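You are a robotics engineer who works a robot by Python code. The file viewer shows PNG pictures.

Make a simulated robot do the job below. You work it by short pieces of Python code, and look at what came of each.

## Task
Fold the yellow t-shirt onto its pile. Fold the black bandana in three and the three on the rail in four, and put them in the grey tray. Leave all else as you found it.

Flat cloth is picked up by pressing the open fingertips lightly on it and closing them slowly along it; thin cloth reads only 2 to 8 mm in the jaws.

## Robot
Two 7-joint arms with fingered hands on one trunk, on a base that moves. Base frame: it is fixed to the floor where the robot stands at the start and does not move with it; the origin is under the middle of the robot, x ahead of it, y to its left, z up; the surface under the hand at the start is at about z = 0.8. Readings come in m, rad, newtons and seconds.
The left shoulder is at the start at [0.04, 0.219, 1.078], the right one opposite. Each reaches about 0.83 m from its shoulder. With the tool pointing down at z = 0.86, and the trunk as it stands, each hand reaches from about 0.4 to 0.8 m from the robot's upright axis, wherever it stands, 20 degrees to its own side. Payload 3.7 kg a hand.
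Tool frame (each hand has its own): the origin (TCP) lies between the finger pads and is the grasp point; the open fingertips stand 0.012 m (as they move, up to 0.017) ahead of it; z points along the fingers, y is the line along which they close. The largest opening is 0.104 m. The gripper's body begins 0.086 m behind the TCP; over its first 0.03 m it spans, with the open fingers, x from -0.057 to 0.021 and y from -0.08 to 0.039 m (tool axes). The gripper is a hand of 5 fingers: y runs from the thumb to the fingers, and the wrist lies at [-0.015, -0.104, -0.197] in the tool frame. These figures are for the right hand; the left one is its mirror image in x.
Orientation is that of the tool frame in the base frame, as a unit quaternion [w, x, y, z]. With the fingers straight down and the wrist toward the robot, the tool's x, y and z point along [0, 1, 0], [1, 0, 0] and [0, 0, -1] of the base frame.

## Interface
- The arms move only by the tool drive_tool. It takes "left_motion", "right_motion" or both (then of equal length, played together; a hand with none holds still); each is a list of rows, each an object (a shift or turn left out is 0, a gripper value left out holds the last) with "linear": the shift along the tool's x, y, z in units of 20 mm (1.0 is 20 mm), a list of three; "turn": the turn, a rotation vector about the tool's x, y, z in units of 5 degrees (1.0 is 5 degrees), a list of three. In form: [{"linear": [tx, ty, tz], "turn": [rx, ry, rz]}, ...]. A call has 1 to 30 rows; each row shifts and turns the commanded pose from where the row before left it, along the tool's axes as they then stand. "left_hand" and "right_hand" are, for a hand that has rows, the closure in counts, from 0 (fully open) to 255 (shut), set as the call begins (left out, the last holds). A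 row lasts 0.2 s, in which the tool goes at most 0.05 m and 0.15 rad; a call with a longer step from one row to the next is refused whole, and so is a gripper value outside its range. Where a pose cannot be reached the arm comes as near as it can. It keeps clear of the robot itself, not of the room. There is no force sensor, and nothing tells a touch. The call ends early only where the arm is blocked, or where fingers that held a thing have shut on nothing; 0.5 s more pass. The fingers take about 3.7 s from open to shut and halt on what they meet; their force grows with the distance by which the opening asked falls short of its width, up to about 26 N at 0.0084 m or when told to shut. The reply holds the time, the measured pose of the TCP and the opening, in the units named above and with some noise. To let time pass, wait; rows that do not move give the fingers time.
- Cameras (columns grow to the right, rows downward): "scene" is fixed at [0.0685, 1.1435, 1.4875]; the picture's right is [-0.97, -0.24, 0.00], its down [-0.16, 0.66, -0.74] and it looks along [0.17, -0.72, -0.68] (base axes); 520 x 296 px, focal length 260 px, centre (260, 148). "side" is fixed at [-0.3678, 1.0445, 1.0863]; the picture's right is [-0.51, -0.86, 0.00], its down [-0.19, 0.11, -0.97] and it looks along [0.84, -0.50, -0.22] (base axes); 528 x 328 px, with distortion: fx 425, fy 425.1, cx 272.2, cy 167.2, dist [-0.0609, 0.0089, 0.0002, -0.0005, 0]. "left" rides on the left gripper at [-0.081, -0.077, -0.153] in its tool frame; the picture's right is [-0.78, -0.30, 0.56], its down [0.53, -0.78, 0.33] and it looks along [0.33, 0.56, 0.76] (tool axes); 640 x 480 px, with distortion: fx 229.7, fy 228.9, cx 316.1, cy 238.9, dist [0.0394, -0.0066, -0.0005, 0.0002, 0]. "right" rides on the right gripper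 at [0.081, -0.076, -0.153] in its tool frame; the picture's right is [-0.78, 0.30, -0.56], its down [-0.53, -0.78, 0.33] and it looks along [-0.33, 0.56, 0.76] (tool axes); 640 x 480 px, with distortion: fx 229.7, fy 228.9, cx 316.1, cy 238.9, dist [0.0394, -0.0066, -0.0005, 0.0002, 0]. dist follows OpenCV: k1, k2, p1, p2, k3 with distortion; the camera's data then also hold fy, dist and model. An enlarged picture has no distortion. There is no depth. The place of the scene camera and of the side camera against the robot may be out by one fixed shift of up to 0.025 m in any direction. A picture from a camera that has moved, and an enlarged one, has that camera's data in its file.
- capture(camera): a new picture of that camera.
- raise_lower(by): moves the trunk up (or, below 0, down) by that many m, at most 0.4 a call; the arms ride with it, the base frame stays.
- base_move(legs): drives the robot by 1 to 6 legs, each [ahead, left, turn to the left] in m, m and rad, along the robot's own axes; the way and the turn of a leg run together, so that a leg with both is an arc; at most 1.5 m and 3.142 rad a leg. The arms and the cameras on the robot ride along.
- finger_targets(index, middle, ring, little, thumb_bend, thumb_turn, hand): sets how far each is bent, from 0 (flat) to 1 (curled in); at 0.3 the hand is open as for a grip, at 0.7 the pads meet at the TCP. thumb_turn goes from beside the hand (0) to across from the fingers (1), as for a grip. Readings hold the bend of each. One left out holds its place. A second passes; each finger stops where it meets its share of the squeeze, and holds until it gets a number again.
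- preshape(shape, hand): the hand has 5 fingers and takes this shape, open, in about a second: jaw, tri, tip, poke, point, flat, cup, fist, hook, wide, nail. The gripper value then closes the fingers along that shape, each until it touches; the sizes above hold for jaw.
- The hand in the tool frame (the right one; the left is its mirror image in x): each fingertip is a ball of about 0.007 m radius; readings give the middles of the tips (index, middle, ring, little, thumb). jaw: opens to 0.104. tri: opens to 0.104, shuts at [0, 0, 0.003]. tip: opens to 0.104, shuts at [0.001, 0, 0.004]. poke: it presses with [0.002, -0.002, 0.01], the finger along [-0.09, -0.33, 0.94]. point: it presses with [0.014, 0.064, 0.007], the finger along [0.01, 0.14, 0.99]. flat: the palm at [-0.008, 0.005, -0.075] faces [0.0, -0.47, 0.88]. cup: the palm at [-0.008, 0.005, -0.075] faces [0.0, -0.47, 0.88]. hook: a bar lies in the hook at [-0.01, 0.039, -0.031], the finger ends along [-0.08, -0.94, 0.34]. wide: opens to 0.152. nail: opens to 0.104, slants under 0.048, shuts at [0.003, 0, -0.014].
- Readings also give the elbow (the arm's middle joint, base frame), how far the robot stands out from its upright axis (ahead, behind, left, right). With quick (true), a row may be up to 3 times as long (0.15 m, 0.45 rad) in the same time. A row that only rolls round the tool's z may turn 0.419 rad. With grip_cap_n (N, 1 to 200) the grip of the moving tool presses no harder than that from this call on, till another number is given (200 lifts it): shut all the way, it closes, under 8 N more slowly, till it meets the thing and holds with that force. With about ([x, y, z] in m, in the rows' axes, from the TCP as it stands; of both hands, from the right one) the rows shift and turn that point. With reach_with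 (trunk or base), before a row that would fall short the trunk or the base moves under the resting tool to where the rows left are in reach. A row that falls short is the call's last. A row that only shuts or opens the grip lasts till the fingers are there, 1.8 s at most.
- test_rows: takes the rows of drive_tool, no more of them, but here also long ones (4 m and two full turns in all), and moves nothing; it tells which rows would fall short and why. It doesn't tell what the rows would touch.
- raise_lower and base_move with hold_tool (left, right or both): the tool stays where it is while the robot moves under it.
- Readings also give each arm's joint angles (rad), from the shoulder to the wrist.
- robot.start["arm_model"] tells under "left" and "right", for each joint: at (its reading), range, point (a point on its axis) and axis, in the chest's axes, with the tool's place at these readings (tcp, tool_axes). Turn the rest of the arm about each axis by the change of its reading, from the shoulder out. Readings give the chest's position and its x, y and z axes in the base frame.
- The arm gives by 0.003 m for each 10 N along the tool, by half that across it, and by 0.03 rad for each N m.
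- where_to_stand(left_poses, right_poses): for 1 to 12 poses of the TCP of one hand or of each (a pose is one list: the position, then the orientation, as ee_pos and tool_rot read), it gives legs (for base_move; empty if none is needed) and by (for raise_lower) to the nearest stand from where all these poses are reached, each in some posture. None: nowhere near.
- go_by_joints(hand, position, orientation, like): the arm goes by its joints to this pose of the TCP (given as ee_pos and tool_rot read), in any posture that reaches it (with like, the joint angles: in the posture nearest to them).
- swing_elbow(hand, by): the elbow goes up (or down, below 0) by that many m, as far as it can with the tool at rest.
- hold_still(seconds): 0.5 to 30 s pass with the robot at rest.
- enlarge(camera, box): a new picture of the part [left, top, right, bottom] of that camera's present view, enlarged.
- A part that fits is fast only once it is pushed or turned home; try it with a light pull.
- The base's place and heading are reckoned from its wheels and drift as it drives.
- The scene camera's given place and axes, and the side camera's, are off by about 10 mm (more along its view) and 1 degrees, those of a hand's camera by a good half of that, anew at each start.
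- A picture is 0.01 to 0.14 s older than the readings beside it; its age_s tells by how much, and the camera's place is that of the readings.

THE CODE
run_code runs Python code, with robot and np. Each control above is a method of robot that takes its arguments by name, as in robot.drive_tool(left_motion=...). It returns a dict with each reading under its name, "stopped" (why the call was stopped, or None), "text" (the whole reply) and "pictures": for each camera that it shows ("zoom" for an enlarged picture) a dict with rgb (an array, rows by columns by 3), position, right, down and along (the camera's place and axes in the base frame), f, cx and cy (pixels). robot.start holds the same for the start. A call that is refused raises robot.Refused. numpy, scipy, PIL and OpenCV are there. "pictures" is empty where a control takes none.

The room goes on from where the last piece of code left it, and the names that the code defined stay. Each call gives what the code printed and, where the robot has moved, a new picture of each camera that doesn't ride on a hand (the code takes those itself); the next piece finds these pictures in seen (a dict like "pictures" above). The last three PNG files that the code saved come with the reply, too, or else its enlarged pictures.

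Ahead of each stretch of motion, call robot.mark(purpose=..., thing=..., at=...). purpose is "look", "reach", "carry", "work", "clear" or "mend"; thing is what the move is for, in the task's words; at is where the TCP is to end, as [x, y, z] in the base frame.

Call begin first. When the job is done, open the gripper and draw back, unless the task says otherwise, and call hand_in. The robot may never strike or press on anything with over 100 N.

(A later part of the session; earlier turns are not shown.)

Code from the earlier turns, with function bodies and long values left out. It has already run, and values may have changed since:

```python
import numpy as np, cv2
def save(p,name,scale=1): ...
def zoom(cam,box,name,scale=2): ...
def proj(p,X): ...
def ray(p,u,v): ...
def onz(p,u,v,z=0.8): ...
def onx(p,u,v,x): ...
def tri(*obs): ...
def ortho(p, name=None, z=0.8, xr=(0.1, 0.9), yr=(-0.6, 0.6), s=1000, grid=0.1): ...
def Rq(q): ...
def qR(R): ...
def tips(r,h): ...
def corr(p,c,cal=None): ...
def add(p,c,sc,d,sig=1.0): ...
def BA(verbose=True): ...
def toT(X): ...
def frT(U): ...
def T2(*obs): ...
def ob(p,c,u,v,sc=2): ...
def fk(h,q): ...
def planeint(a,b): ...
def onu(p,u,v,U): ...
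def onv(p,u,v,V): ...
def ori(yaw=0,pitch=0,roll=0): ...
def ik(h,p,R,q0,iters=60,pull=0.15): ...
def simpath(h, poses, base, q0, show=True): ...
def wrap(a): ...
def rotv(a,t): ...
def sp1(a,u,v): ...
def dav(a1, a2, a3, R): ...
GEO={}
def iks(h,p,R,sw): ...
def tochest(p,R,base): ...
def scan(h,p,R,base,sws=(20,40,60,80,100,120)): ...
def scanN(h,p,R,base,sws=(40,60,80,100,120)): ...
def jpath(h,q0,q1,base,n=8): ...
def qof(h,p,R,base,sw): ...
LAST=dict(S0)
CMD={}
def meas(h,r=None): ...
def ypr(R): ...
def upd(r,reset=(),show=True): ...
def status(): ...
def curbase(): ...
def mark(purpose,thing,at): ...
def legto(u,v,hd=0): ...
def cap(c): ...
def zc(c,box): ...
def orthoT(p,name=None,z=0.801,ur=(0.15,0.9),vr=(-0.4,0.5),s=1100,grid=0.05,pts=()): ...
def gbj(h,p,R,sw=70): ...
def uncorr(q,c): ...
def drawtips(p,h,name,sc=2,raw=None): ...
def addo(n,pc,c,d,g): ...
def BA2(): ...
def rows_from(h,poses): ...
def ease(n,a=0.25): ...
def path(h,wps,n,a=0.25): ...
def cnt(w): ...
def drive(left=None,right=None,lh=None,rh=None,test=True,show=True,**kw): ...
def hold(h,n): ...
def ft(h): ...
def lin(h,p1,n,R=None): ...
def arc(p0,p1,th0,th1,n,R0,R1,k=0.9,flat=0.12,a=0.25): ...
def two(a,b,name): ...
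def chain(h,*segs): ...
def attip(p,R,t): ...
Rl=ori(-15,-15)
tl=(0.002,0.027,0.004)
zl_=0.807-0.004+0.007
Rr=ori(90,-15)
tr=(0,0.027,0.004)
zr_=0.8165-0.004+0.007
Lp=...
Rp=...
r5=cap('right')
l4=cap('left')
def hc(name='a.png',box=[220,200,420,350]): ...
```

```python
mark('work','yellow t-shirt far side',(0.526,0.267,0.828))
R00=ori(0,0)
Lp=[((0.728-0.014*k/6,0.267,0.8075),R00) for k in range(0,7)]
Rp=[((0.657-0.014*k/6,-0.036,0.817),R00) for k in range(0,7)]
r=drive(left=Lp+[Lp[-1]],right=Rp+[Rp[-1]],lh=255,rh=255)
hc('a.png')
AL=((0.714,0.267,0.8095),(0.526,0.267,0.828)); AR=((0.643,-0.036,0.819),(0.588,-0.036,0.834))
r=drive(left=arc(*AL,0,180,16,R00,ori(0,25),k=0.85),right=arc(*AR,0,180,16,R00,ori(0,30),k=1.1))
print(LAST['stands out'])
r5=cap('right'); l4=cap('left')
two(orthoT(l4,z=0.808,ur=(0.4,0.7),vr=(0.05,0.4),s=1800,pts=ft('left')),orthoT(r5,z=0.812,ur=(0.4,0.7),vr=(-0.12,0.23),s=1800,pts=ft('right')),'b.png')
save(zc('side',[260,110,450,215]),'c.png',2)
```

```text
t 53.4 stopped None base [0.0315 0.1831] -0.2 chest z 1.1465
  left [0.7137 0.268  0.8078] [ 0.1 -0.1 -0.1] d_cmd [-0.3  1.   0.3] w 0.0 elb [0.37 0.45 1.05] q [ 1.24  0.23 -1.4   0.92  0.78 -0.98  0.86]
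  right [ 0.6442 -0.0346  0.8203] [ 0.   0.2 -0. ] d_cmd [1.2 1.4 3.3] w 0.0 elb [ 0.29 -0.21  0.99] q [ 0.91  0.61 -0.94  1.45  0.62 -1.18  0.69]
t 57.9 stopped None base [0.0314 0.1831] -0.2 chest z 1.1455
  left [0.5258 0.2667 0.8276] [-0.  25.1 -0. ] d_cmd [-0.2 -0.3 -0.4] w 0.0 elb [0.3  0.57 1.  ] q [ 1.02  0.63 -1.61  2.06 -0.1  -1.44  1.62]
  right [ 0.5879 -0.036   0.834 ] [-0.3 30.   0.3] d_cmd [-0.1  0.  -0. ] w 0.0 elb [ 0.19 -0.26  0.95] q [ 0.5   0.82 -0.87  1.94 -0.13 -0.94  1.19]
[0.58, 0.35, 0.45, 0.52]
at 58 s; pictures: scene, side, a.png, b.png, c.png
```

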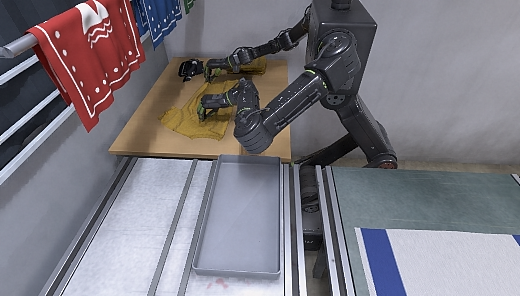

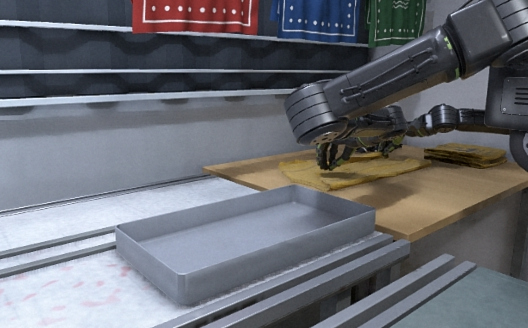

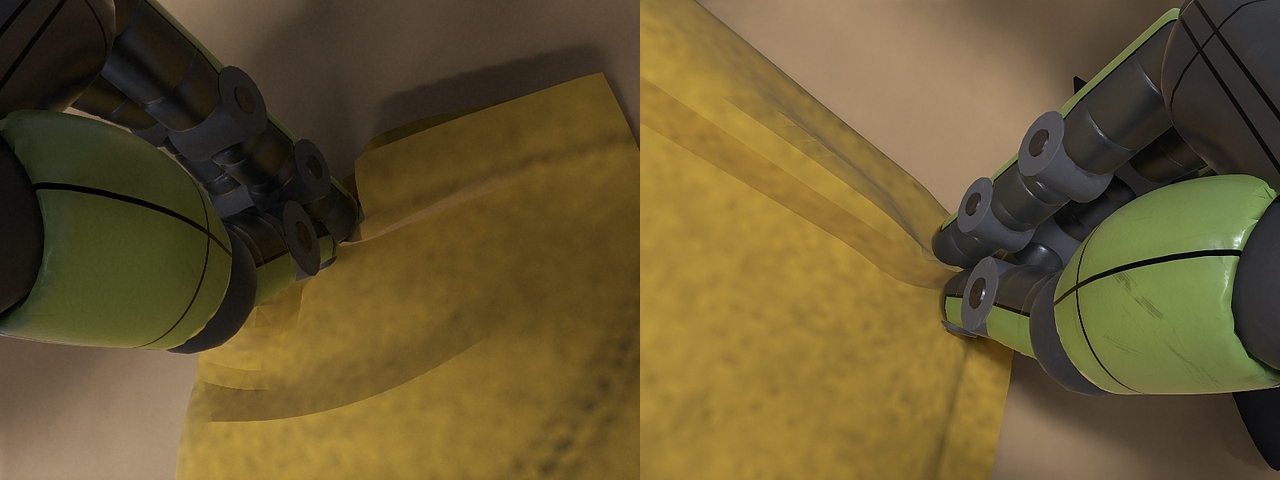

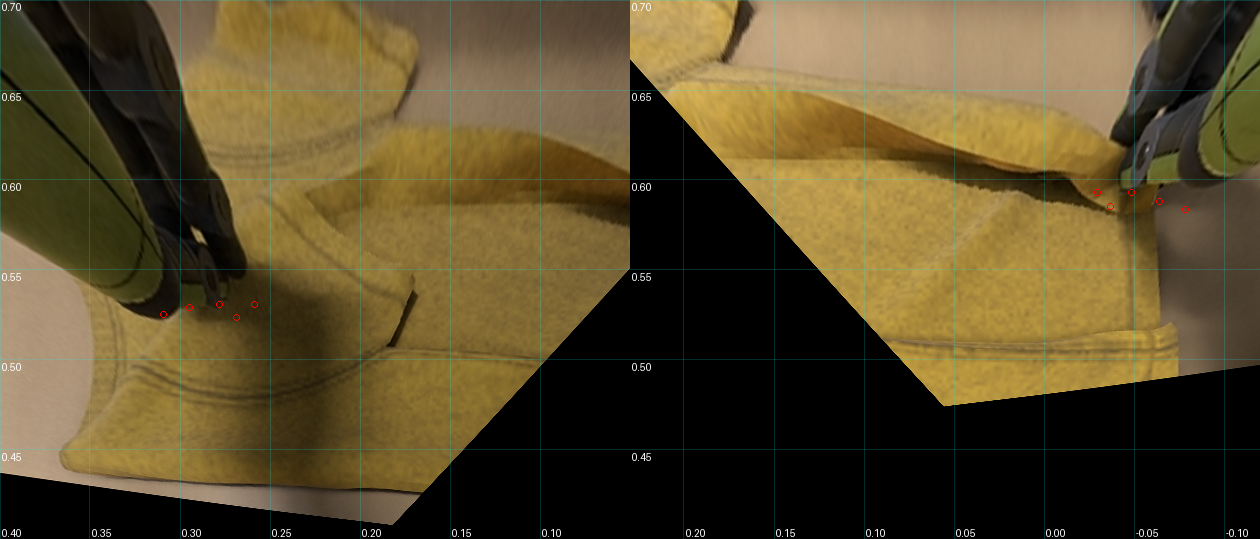

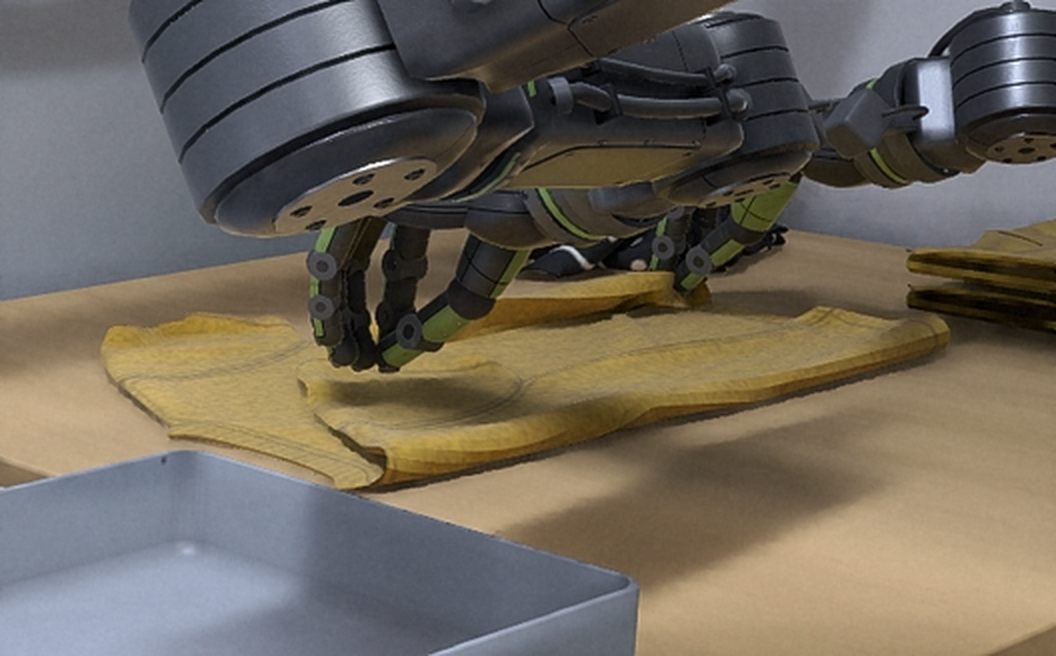

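```python
orthoT(zc('scene',[140,70,280,150]),'c.png',z=0.805,ur=(0.4,0.8),vr=(-0.1,0.45),s=1500)
mark('mend','yellow t-shirt far sleeve',(0.70,0.262,0.85))
r=drive(left=path('left',[((0.60,0.265,0.865),ori(0,12)),((0.69,0.262,0.86),ori(0,0))],10),lh=cnt(0.042))
l4=cap('left')
two(orthoT(l4,z=0.805,ur=(0.55,0.83),vr=(0.1,0.4),s=2000,pts=ft('left')),zc('left',[200,140,520,380]),'a.png')
save(zc('side',[240,130,380,200]),'b.png',2)
```

```text
t 60.7 stopped None base [0.0314 0.1831] -0.2 chest z 1.1472
  left [0.6896 0.262  0.86  ] [ 0.1  0.1 -0.2] d_cmd [-0.4  0.  -0. ] w 0.0424 elb [0.37 0.48 1.07] q [ 1.31  0.32 -1.4   1.17  0.8  -1.13  0.96]
  right [ 0.5876 -0.0359  0.8342] [-0.3 30.   0.3] d_cmd [-0.4  0.1  0.2] w 0.0 elb [ 0.19 -0.26  0.95] q [ 0.49  0.82 -0.87  1.94 -0.14 -0.94  1.19]
at 61 s; pictures: scene, side, c.png, a.png, b.png
```

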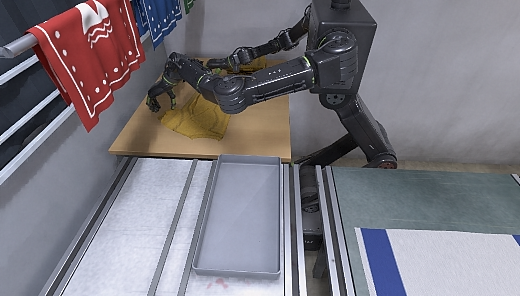

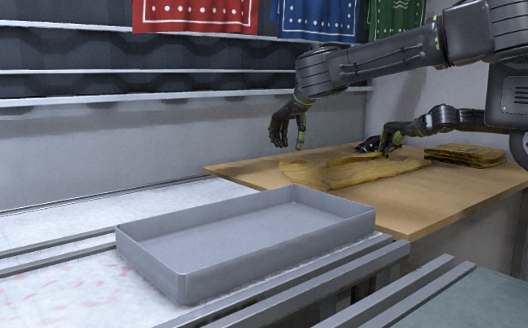

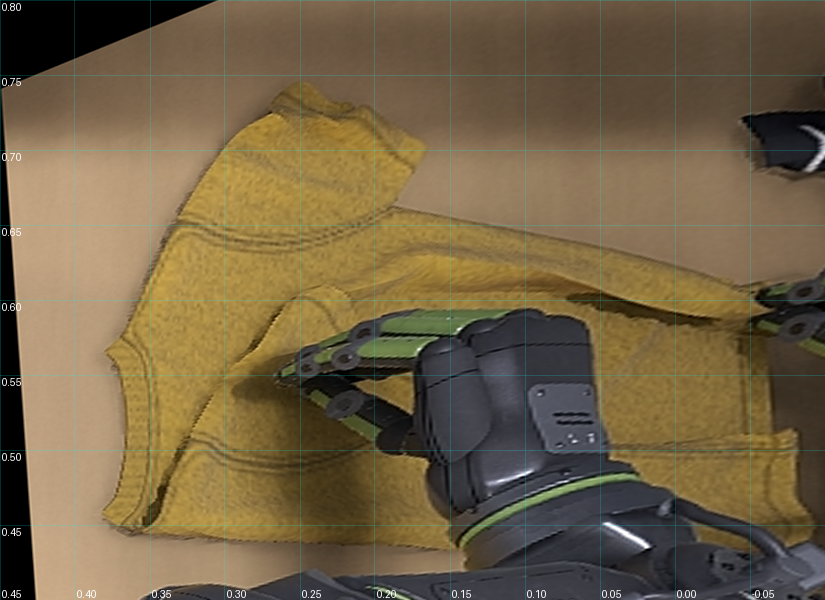

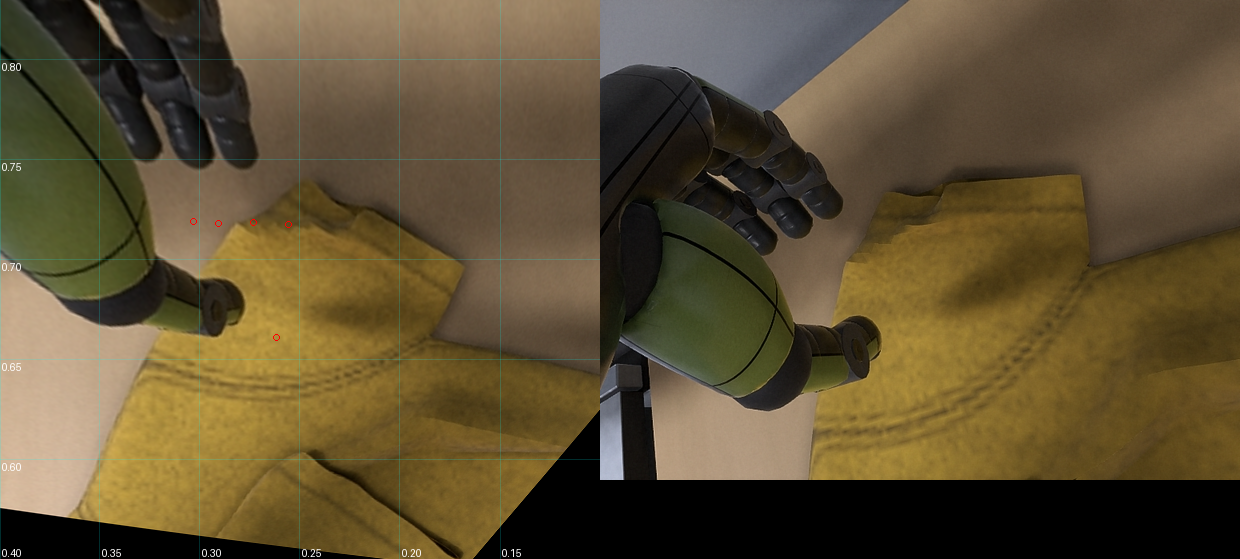

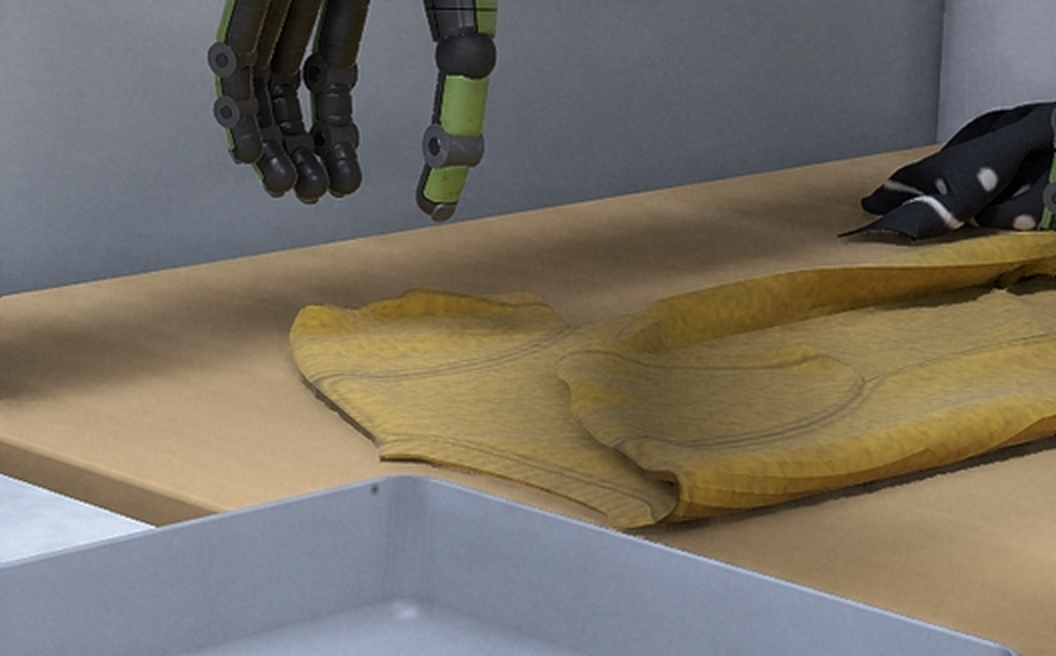

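```python
mark('mend','yellow t-shirt far sleeve',(0.686,0.254,0.807))
r=drive(left=path('left',[((0.704,0.254,0.825),R00),((0.704,0.254,0.806),None)],7))
Lp=[((0.704-0.019*k/8,0.254,0.806),R00) for k in range(1,9)]
r=drive(left=Lp+[Lp[-1]]*2,lh=255); print(LAST['left_fingertips'])
a=zc('left',[220,200,420,350])
mark('work','yellow t-shirt far side',(0.546,0.262,0.828))
AL=((0.685,0.254,0.809),(0.546,0.262,0.828))
r=drive(left=arc(*AL,0,70,6,R00,ori(0,25),k=0.9))
two(a,zc('left',[220,200,420,350]),'a.png')
save(zc('side',[240,115,400,200]),'b.png',2)
```

```text
t 62.4 stopped None base [0.0314 0.1831] -0.2 chest z 1.1472
  left [0.704  0.2537 0.8074] [ 0.   0.1 -0.2] d_cmd [ 0.  -0.3  1.4] w 0.0424 elb [0.37 0.45 1.05] q [ 1.23  0.23 -1.41  0.97  0.75 -1.    0.92]
  right [ 0.5875 -0.0362  0.8344] [-0.3 30.   0.3] d_cmd [-0.5 -0.2  0.4] w 0.0 elb [ 0.19 -0.26  0.95] q [ 0.49  0.82 -0.87  1.94 -0.14 -0.94  1.19]
t 65.0 stopped None base [0.0314 0.1831] -0.2 chest z 1.1464
  left [0.6848 0.2536 0.8073] [ 0.   0.1 -0.2] d_cmd [-0.2 -0.4  1.3] w 0.0 elb [0.37 0.47 1.05] q [ 1.23  0.29 -1.45  1.11  0.74 -1.04  1.  ]
  right [ 0.5876 -0.0362  0.8342] [-0.3 30.   0.3] d_cmd [-0.4 -0.2  0.2] w 0.0 elb [ 0.19 -0.26  0.95] q [ 0.5   0.82 -0.87  1.94 -0.13 -0.94  1.19]
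[[-0.0066, 0.0051, 0.0049], [0.0123, 0.003, 0.0037], [0.0283, -0.0012, -0.0002], [0.0425, 0.0022, -0.0119], [-0.0002, -0.008, 0.0029]]
t 66.7 stopped None base [0.0314 0.1831] -0.2 chest z 1.1458
  left [0.6369 0.2565 0.8714] [-0.   9.7  0.1] d_cmd [-1.2 -0.2  0.2] w 0.0 elb [0.35 0.53 1.06] q [ 1.26  0.47 -1.46  1.6   0.53 -1.23  1.26]
  right [ 0.5876 -0.0359  0.8342] [-0.3 30.   0.3] d_cmd [-0.4  0.1  0.2] w 0.0 elb [ 0.19 -0.26  0.95] q [ 0.5   0.82 -0.87  1.94 -0.13 -0.94  1.19]
at 67 s; pictures: scene, side, a.png, b.png
```

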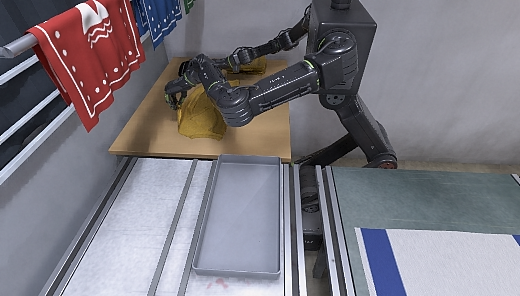

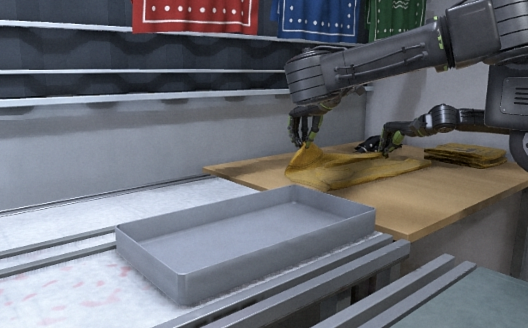

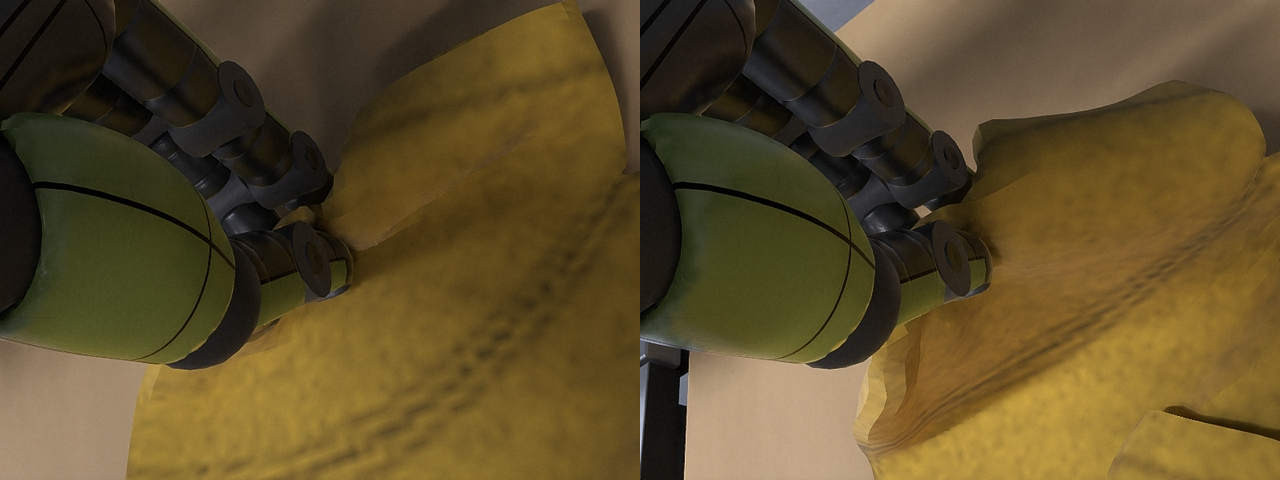

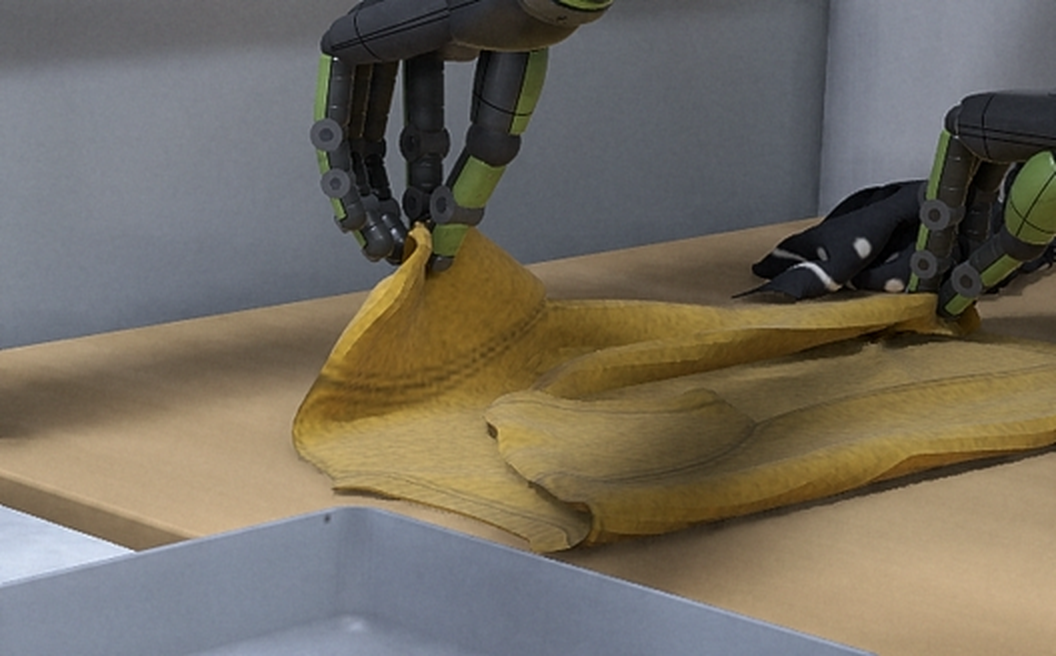

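```python
Lp=chain('left',([((0.625,0.258,0.885),ori(0,12))],5),([((0.585,0.26,0.875),ori(0,18)),((0.555,0.262,0.85),ori(0,23)),((0.543,0.262,0.83),ori(0,25))],10))
Rp=chain('right',([((0.628,-0.040,0.862),ori(0,20))],5),([((0.60,-0.040,0.855),ori(0,26)),((0.585,-0.040,0.836),ori(0,30))],10))
r=drive(left=Lp,right=Rp)
r5=cap('right'); l4=cap('left')
two(orthoT(l4,z=0.808,ur=(0.4,0.7),vr=(0.05,0.4),s=1800,pts=ft('left')),orthoT(r5,z=0.812,ur=(0.4,0.7),vr=(-0.12,0.23),s=1800,pts=ft('right')),'b.png')
save(zc('side',[260,110,450,215]),'c.png',2)
orthoT(zc('scene',[140,70,280,150]),'a.png',z=0.805,ur=(0.4,0.8),vr=(-0.1,0.45),s=1500)
```

```text
t 70.4 stopped None base [0.0314 0.1831] -0.2 chest z 1.1462
  left [0.5424 0.262  0.83  ] [-0.2 24.8  0.2] d_cmd [-0.6 -0.  -0. ] w 0.0 elb [0.31 0.56 1.01] q [ 1.04  0.6  -1.6   2.   -0.06 -1.4   1.6 ]
  right [ 0.5843 -0.0398  0.8367] [-0.2 30.   0.2] d_cmd [-0.7  0.2  0.7] w 0.0 elb [ 0.19 -0.26  0.96] q [ 0.49  0.84 -0.87  1.96 -0.13 -0.94  1.2 ]
at 70 s; pictures: scene, side, b.png, c.png, a.png
```

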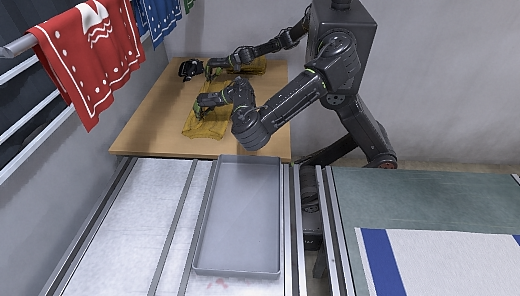

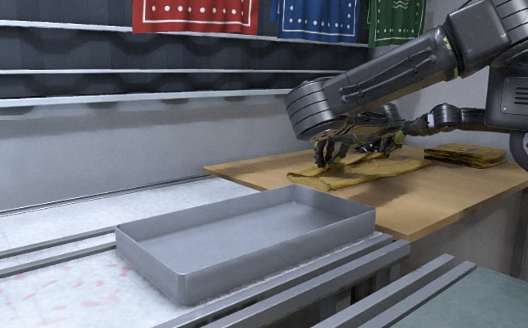

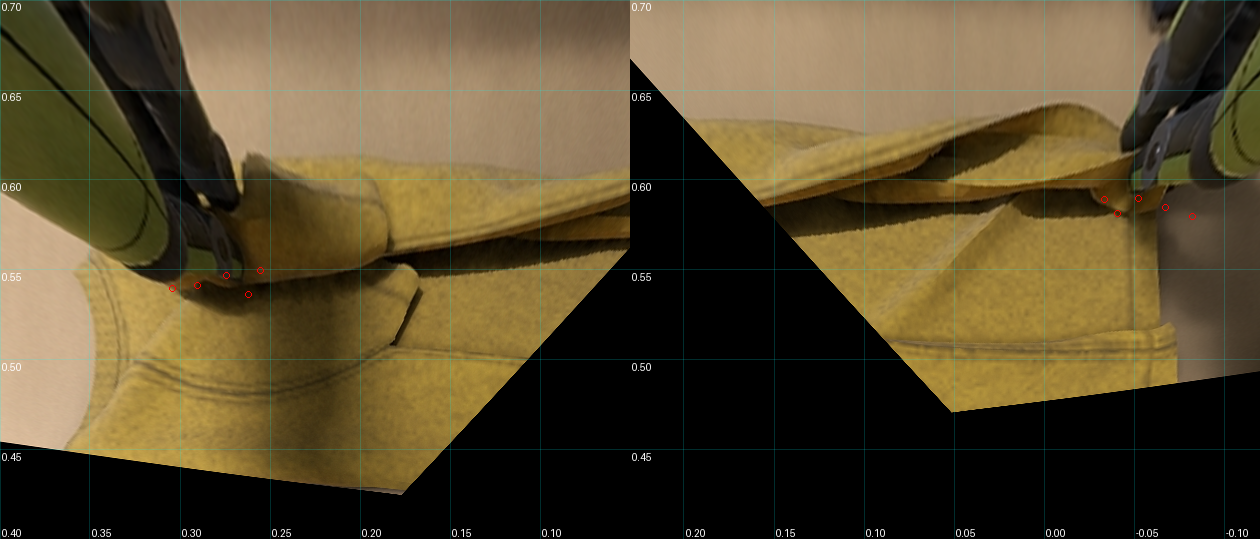

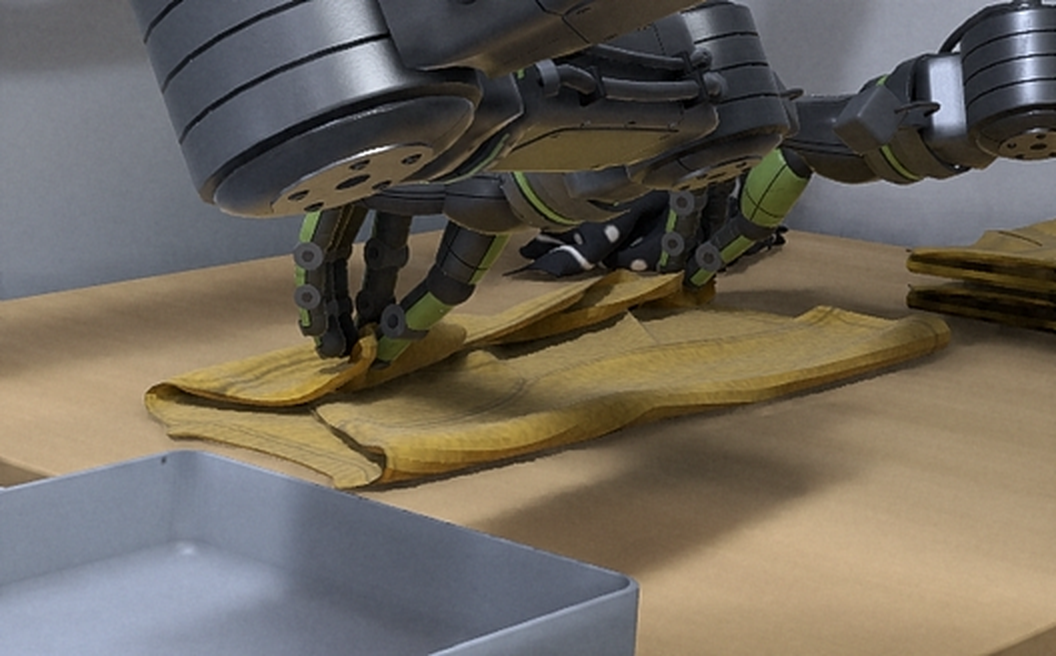

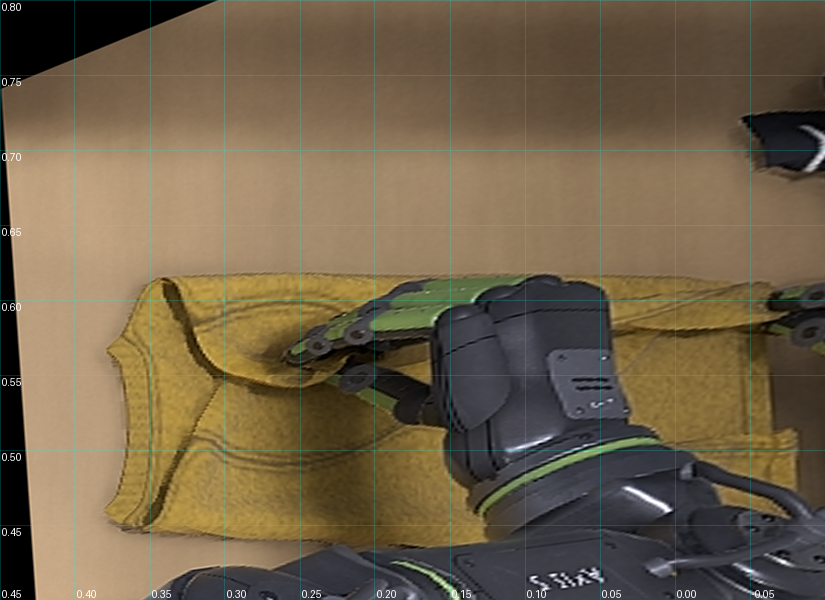

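```python
mark('work','yellow t-shirt far side',(0.45,0.262,0.825))
Rs=ori(0,-15); tl=(0.002,0.022,0.004); tr=(-0.002,0.022,0.004)
Lp=chain('left',([((0.545,0.262,0.835),ori(0,20))],4),([attip((0.595,0.25,0.845),ori(0,-5),tl),attip((0.595,0.248,0.819),Rs,tl)],8),([attip((0.56,0.25,0.815),Rs,tl),attip((0.475,0.255,0.815),Rs,tl),attip((0.455,0.27,0.84),Rs,tl),attip((0.46,0.30,0.885),ori(-10,-5),tl)],15))
Rp=chain('right',([((0.587,-0.04,0.84),ori(0,25))],4),([attip((0.618,-0.035,0.852),ori(0,-5),tr),attip((0.617,-0.035,0.828),Rs,tr)],8),([attip((0.595,-0.035,0.822),Rs,tr),attip((0.545,-0.038,0.8215),Rs,tr),attip((0.53,-0.038,0.845),Rs,tr),attip((0.55,-0.03,0.90),ori(10,-5),tr)],15))
r=drive(left=Lp,right=Rp,lh=cnt(0.03),rh=cnt(0.03)); print(LAST['stands out'])
r5=cap('right'); l4=cap('left')
two(orthoT(l4,z=0.808,ur=(0.4,0.7),vr=(0.05,0.4),s=1800),orthoT(r5,z=0.812,ur=(0.4,0.7),vr=(-0.12,0.23),s=1800),'b.png')
save(zc('side',[260,110,450,215]),'c.png',2)
orthoT(zc('scene',[140,70,280,150]),'a.png',z=0.805,ur=(0.4,0.8),vr=(-0.1,0.45),s=1500)
```

```text
t 76.4 stopped None base [0.0314 0.1831] -0.2 chest z 1.1476
  left [0.4376 0.3019 0.8917] [-10.3  -4.9  -0.1] d_cmd [-0.8  0.1  0.8] w 0.0312 elb [0.29 0.62 1.07] q [ 1.23  0.83 -1.39  2.28  0.82 -1.48  1.25]
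  right [ 0.528  -0.0317  0.9064] [10.1 -5.1  0. ] d_cmd [-0.4  0.   0.5] w 0.0307 elb [ 0.25 -0.27  1.03] q [ 0.93  0.85 -0.86  1.96  0.89 -1.46  0.68]
[0.56, 0.35, 0.5, 0.53]
at 76 s; pictures: scene, side, b.png, c.png, a.png
```

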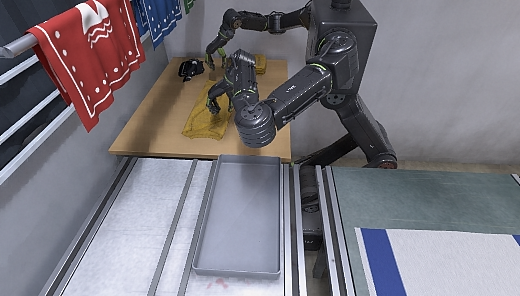

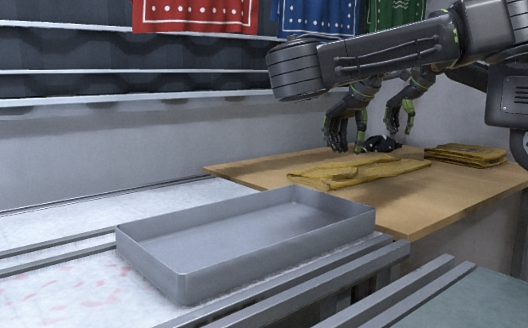

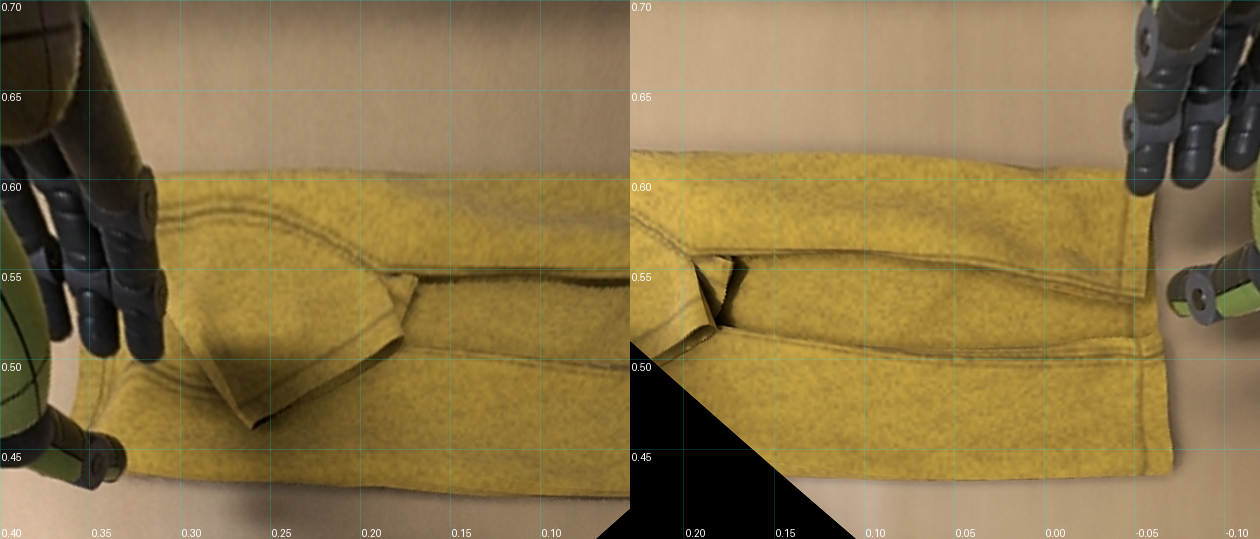

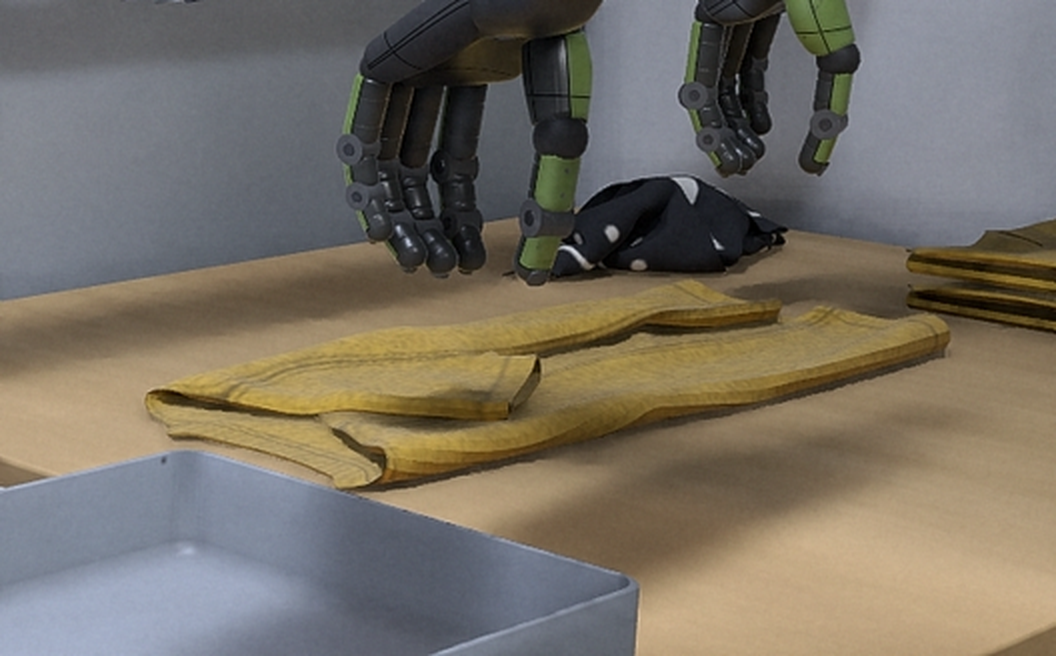

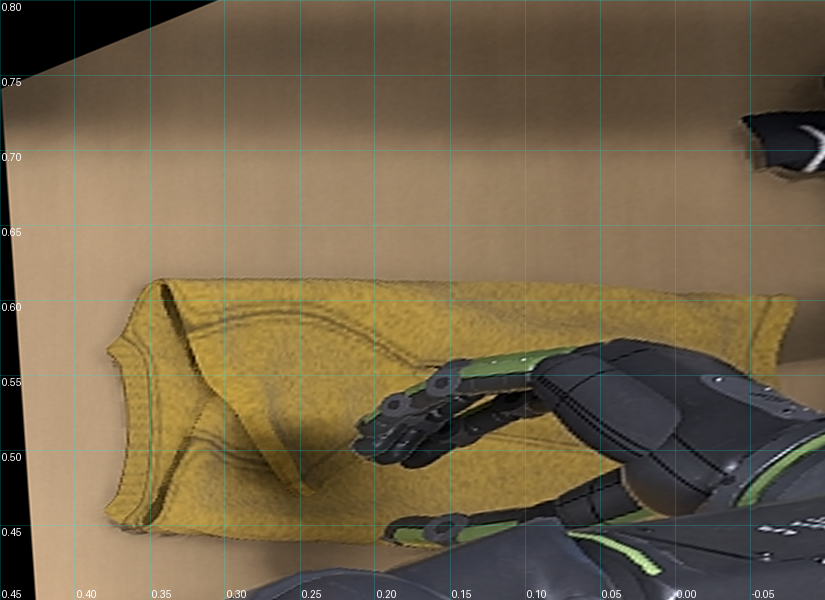

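```python
B=curbase(); print(B)
def scanS(h,p,R,base,sws=range(0,181,15)):
    pc,Rc,Rb,c=tochest(p,R,base); D=np.linalg.norm(pc+Rc@GEO[h]['wt']-GEO[h]['S']); ok=[]
    for sw in sws:
        for q,mg,E,W in iks(h,pc,Rc,sw):
            if q[5]<0 and q[1]<1.57: ok.append((sw,round(mg,2),q,Rb@E+c,Rb@W+c))
    s='%s %s %s D %.3f sw:'%(h,np.round(p,3),ypr(R),D)+' '.join('%d(%.2f)'%(o[0],o[1]) for o in ok)
    if ok:
        b=max(ok,key=lambda o:o[1]); s+='\n      best %d q %s E %s W %s'%(b[0],b[2].round(2),b[3].round(2),b[4].round(2))
    print(s)
for y in(-90,-75): scanS('right',(0.523,0.14,0.82),ori(y,10),B)
print('half fold')
for p in [(0.585,0.33,0.815),(0.585,0.15,0.98),(0.585,-0.02,0.84),(0.46,0.33,0.815),(0.46,0.15,0.98),(0.46,-0.02,0.84)]:
    scanS('left',p,ori(-90,0),B); scanS('right',p,ori(90,0),B)
```

```text
(np.float64(0.0344), np.float64(0.1801), np.float64(-0.2045626164460755), np.float64(1.1476))
right [0.523 0.14  0.82 ] [-90.  10.   0.] D 0.561 sw:105(0.05) 120(0.16) 135(0.08)
      best 120 q [ 1.54 -0.24 -2.17  0.95  1.57 -1.84  2.73] E [0.38 0.05 1.13] W [0.51 0.28 1.  ]
right [0.523 0.14  0.82 ] [-75.  10.   0.] D 0.529 sw:105(0.10) 120(0.22) 135(0.13) 150(0.01)
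      best 120 q [ 1.58 -0.18 -2.16  1.18  1.43 -1.76  2.66] E [0.38 0.03 1.14] W [0.47 0.27 1.  ]
half fold
left [0.585 0.33  0.815] [-90.   0.   0.] D 0.545 sw:0(0.15) 15(0.25) 30(0.37) 45(0.50) 60(0.64) 75(0.78) 90(0.80) 105(0.53) 120(0.22)
      best 90 q [ 1.3   0.59 -1.55  1.07  2.07 -1.1  -1.29] E [0.34 0.55 1.08] W [0.6  0.43 1.01]
right [0.585 0.33  0.815] [90.  0.  0.] D 0.607 sw:15(0.02) 30(0.05) 45(0.09) 60(0.11) 75(0.12) 90(0.12) 105(0.11) 120(0.09)
      best 75 q [ 1.29 -0.28 -1.44  0.37  1.85 -1.05 -1.12] E [0.36 0.06 1.07] W [0.6  0.23 1.01]
left [0.585 0.15  0.98 ] [-90.   0.   0.] D 0.546 sw:0(0.10) 15(0.20) 30(0.32) 45(0.45) 60(0.58) 75(0.63) 90(0.65) 105(0.53) 120(0.24)
      best 90 q [ 1.62  0.25 -1.55  1.07  2.06 -1.15 -0.84] E [0.39 0.45 1.16] W [0.6  0.25 1.18]
right [0.585 0.15  0.98 ] [90.  0.  0.] D 0.536 sw:0(0.02) 15(0.13) 30(0.26) 45(0.40) 60(0.54) 75(0.69) 90(0.77) 105(0.51) 120(0.22)
      best 90 q [ 1.62  0.38 -1.56  1.14  2.09 -1.18 -0.9 ] E [ 0.37 -0.14  1.16] W [0.6  0.05 1.18]
left [ 0.585 -0.02   0.84 ] [-90.   0.   0.] D 0.622 sw:
right [ 0.585 -0.02   0.84 ] [90.  0.  0.] D 0.546 sw:0(0.06) 15(0.17) 30(0.29) 45(0.42) 60(0.56) 75(0.69) 90(0.76) 105(0.50) 120(0.21)
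      best 90 q [ 1.35  0.66 -1.54  1.07  2.1  -1.19 -1.34] E [ 0.33 -0.22  1.09] W [ 0.6  -0.12  1.04]
left [0.46  0.33  0.815] [-90.   0.   0.] D 0.425 sw:15(0.08) 30(0.27) 45(0.46) 60(0.67) 75(0.78) 90(0.78) 105(0.63) 120(0.27)
      best 75 q [ 0.91  0.86 -1.11  1.74  1.65 -1.13 -0.91] E [0.25 0.63 1.02] W [0.47 0.43 1.01]
right [0.46  0.33  0.815] [90.  0.  0.] D 0.502 sw:0(0.06) 15(0.19) 30(0.30) 45(0.39) 60(0.45) 75(0.48) 90(0.47) 105(0.43) 120(0.36) 135(0.13) 150(0.03)
      best 75 q [ 1.19  0.08 -1.5   1.35  1.43 -0.92 -0.39] E [ 0.37 -0.05  1.03] W [0.47 0.23 1.01]
left [0.46 0.15 0.98] [-90.   0.   0.] D 0.427 sw:15(0.01) 30(0.19) 45(0.39) 60(0.60) 75(0.78) 90(0.78) 105(0.75) 120(0.49) 135(0.06)
      best 75 q [ 1.41  0.45 -1.27  1.73  1.67 -1.21 -0.34] E [0.36 0.52 1.11] W [0.47 0.25 1.18]
right [0.46 0.15 0.98] [90.  0.  0.] D 0.413 sw:30(0.15) 45(0.35) 60(0.56) 75(0.72) 90(0.72) 105(0.70) 120(0.41) 135(0.01)
      best 75 q [ 1.39  0.6  -1.24  1.79  1.74 -1.23 -0.43] E [ 0.34 -0.21  1.11] W [0.47 0.05 1.18]
left [ 0.46 -0.02  0.84] [-90.   0.   0.] D 0.520 sw:15(0.08) 30(0.19) 45(0.27) 60(0.32) 75(0.35) 90(0.35) 105(0.31) 120(0.25) 135(0.16)
      best 75 q [ 1.24 -0.05 -1.49  1.24  1.45 -0.94 -0.36] E [0.37 0.36 1.05] W [0.47 0.08 1.04]
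right [ 0.46 -0.02  0.84] [90.  0.  0.] D 0.426 sw:30(0.17) 45(0.37) 60(0.58) 75(0.78) 90(0.78) 105(0.61) 120(0.22)
      best 75 q [ 0.9   0.95 -1.02  1.73  1.73 -1.22 -0.99] E [ 0.23 -0.29  1.03] W [ 0.47 -0.12  1.04]
at 76 s; pictures: none, as the robot has not moved
```

```python
mark('reach','yellow t-shirt hem',(0.522,-0.029,0.82))
r=drive(left=path('left',[((0.44,0.42,0.94),ori(-20,0)),((0.44,0.55,0.95),ori(-30,0))],12),right=path('right',[((0.524,-0.029,0.875),ori(70,0)),((0.522,-0.029,0.84),ori(90,0))],14),rh=cnt(0.045))
print(LAST['stands out'])
r5=cap('right')
two(orthoT(r5,z=0.810,ur=(0.4,0.66),vr=(-0.12,0.15),s=2000,pts=ft('right')),zc('right',[160,170,440,380]),'a.png')
orthoT(zc('scene',[150,65,280,150]),'b.png',z=0.805,ur=(0.35,0.7),vr=(-0.2,0.45),s=1500)
```

```text
t 80.2 stopped None base [0.0314 0.1831] -0.2 chest z 1.1474
  left [0.4396 0.5497 0.9495] [-29.8   0.1   0.1] d_cmd [-0.4 -0.3 -0.5] w 0.0312 elb [0.08 0.72 1.15] q [ 1.2   1.62 -1.21  2.04  1.65 -0.91 -0.12]
  right [ 0.5221 -0.0289  0.8399] [90.  -0.  -0.1] d_cmd [ 0.1  0.1 -0.1] w 0.0441 elb [ 0.27 -0.25  1.01] q [ 0.9   0.77 -0.85  1.44  1.66 -1.4  -1.12]
[0.55, 0.35, 0.6, 0.5]
at 80 s; pictures: scene, side, a.png, b.png
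```

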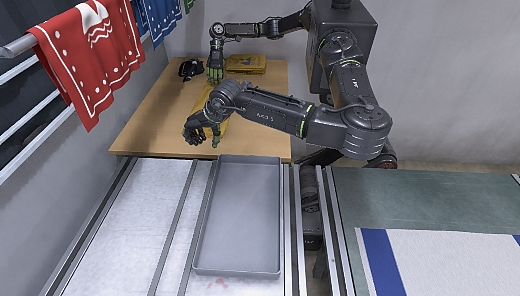

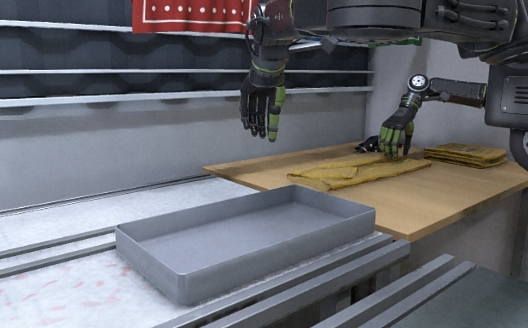

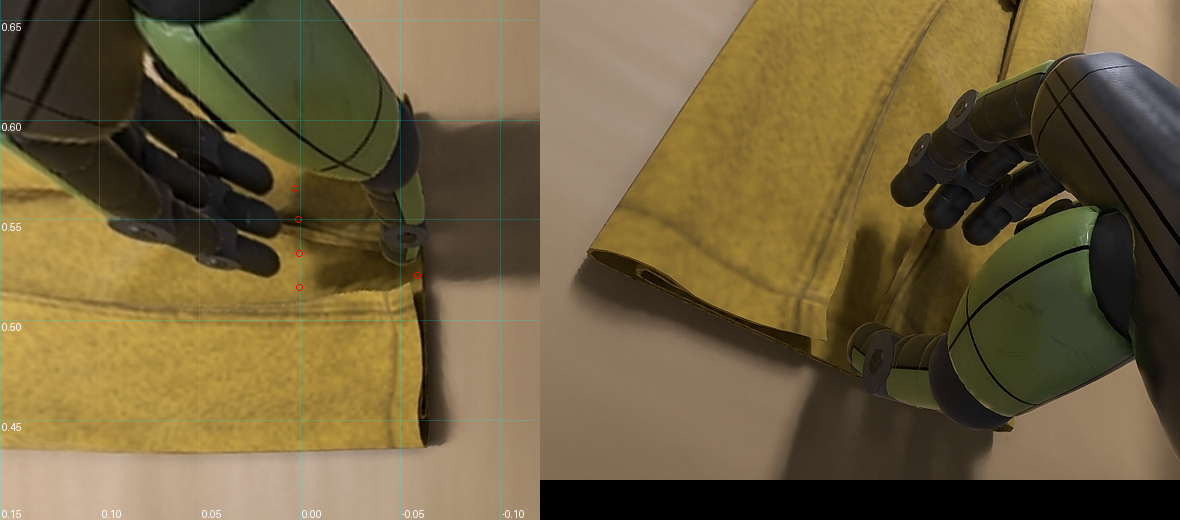

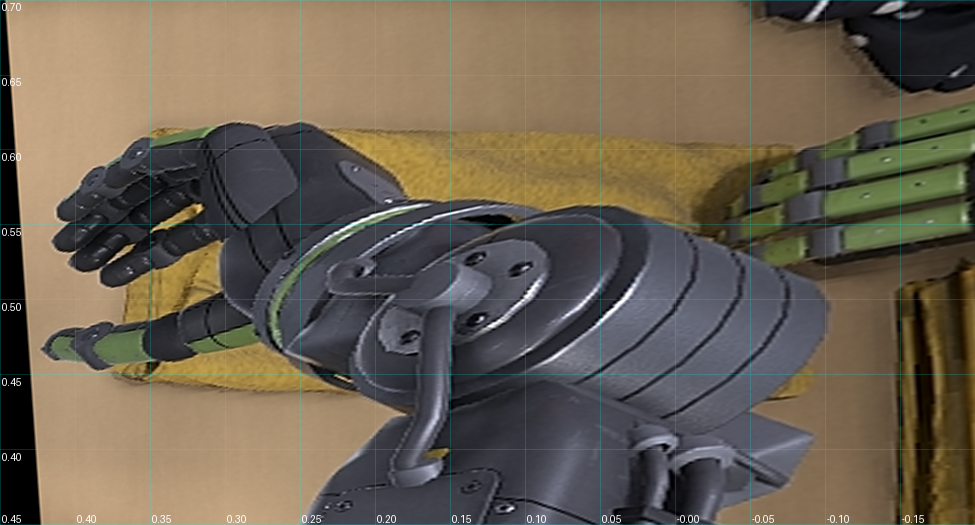

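```python
R90=ori(90,0)
r=drive(right=path('right',[((0.522,-0.022,0.828),R90),((0.522,-0.022,0.8155),None)],5))
mark('work','yellow t-shirt half fold',(0.522,0.29,0.85))
Rp=[((0.522,-0.022+0.02*k/8,0.8155),R90) for k in range(1,9)]
r=drive(right=Rp+[Rp[-1]]*2,rh=255); print(LAST['right_fingertips'])
a=zc('right',[160,170,440,380])
AR=((0.522,-0.002,0.819),(0.524,0.292,0.845))
r=drive(right=arc(*AR,0,55,7,R90,ori(90,-20,-10),k=0.85))
two(a,zc('right',[160,170,440,380]),'a.png')
save(zc('side',[260,110,450,215]),'c.png',2)
```

```text
t 81.5 stopped None base [0.0314 0.1831] -0.2 chest z 1.1475
  left [0.4392 0.55   0.9498] [-29.8   0.1   0.1] d_cmd [-0.8 -0.  -0.2] w 0.0312 elb [0.08 0.72 1.15] q [ 1.2   1.62 -1.21  2.04  1.65 -0.91 -0.12]
  right [ 0.5223 -0.021   0.8195] [89.9  0.2 -0.4] d_cmd [0.3 1.  4. ] w 0.0444 elb [ 0.27 -0.24  1.  ] q [ 0.87  0.74 -0.86  1.41  1.63 -1.37 -1.14]
t 84.2 stopped None base [0.0314 0.1831] -0.2 chest z 1.1475
  left [0.4393 0.55   0.9497] [-29.8   0.1   0.1] d_cmd [-0.7  0.  -0.3] w 0.0312 elb [0.08 0.72 1.15] q [ 1.2   1.62 -1.21  2.04  1.65 -0.91 -0.12]
  right [ 0.5228 -0.0012  0.8197] [89.9 -0.  -0.5] d_cmd [0.8 0.8 4.2] w 0.0 elb [ 0.27 -0.23  1.  ] q [ 0.88  0.71 -0.87  1.43  1.6  -1.35 -1.1 ]
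[[0.0065, 0.0036, 0.004], [-0.011, 0.0036, 0.0037], [-0.028, 0.0001, 0.0016], [-0.0425, 0.0016, -0.0119], [-0.0015, -0.0121, 0.004]]
t 86.4 stopped None base [0.0314 0.1831] -0.2 chest z 1.1465
  left [0.4398 0.5498 0.9492] [-29.9   0.1   0.1] d_cmd [-0.2 -0.2 -0.8] w 0.0312 elb [0.08 0.72 1.15] q [ 1.2   1.62 -1.21  2.04  1.65 -0.91 -0.12]
  right [0.5221 0.0703 0.9158] [90.3 -6.1 -2.8] d_cmd [-0.4  0.7 -0.3] w 0.0 elb [ 0.32 -0.2   1.04] q [ 1.11  0.59 -0.94  1.59  1.51 -1.48 -0.74]
at 86 s; pictures: scene, side, a.png, c.png
```

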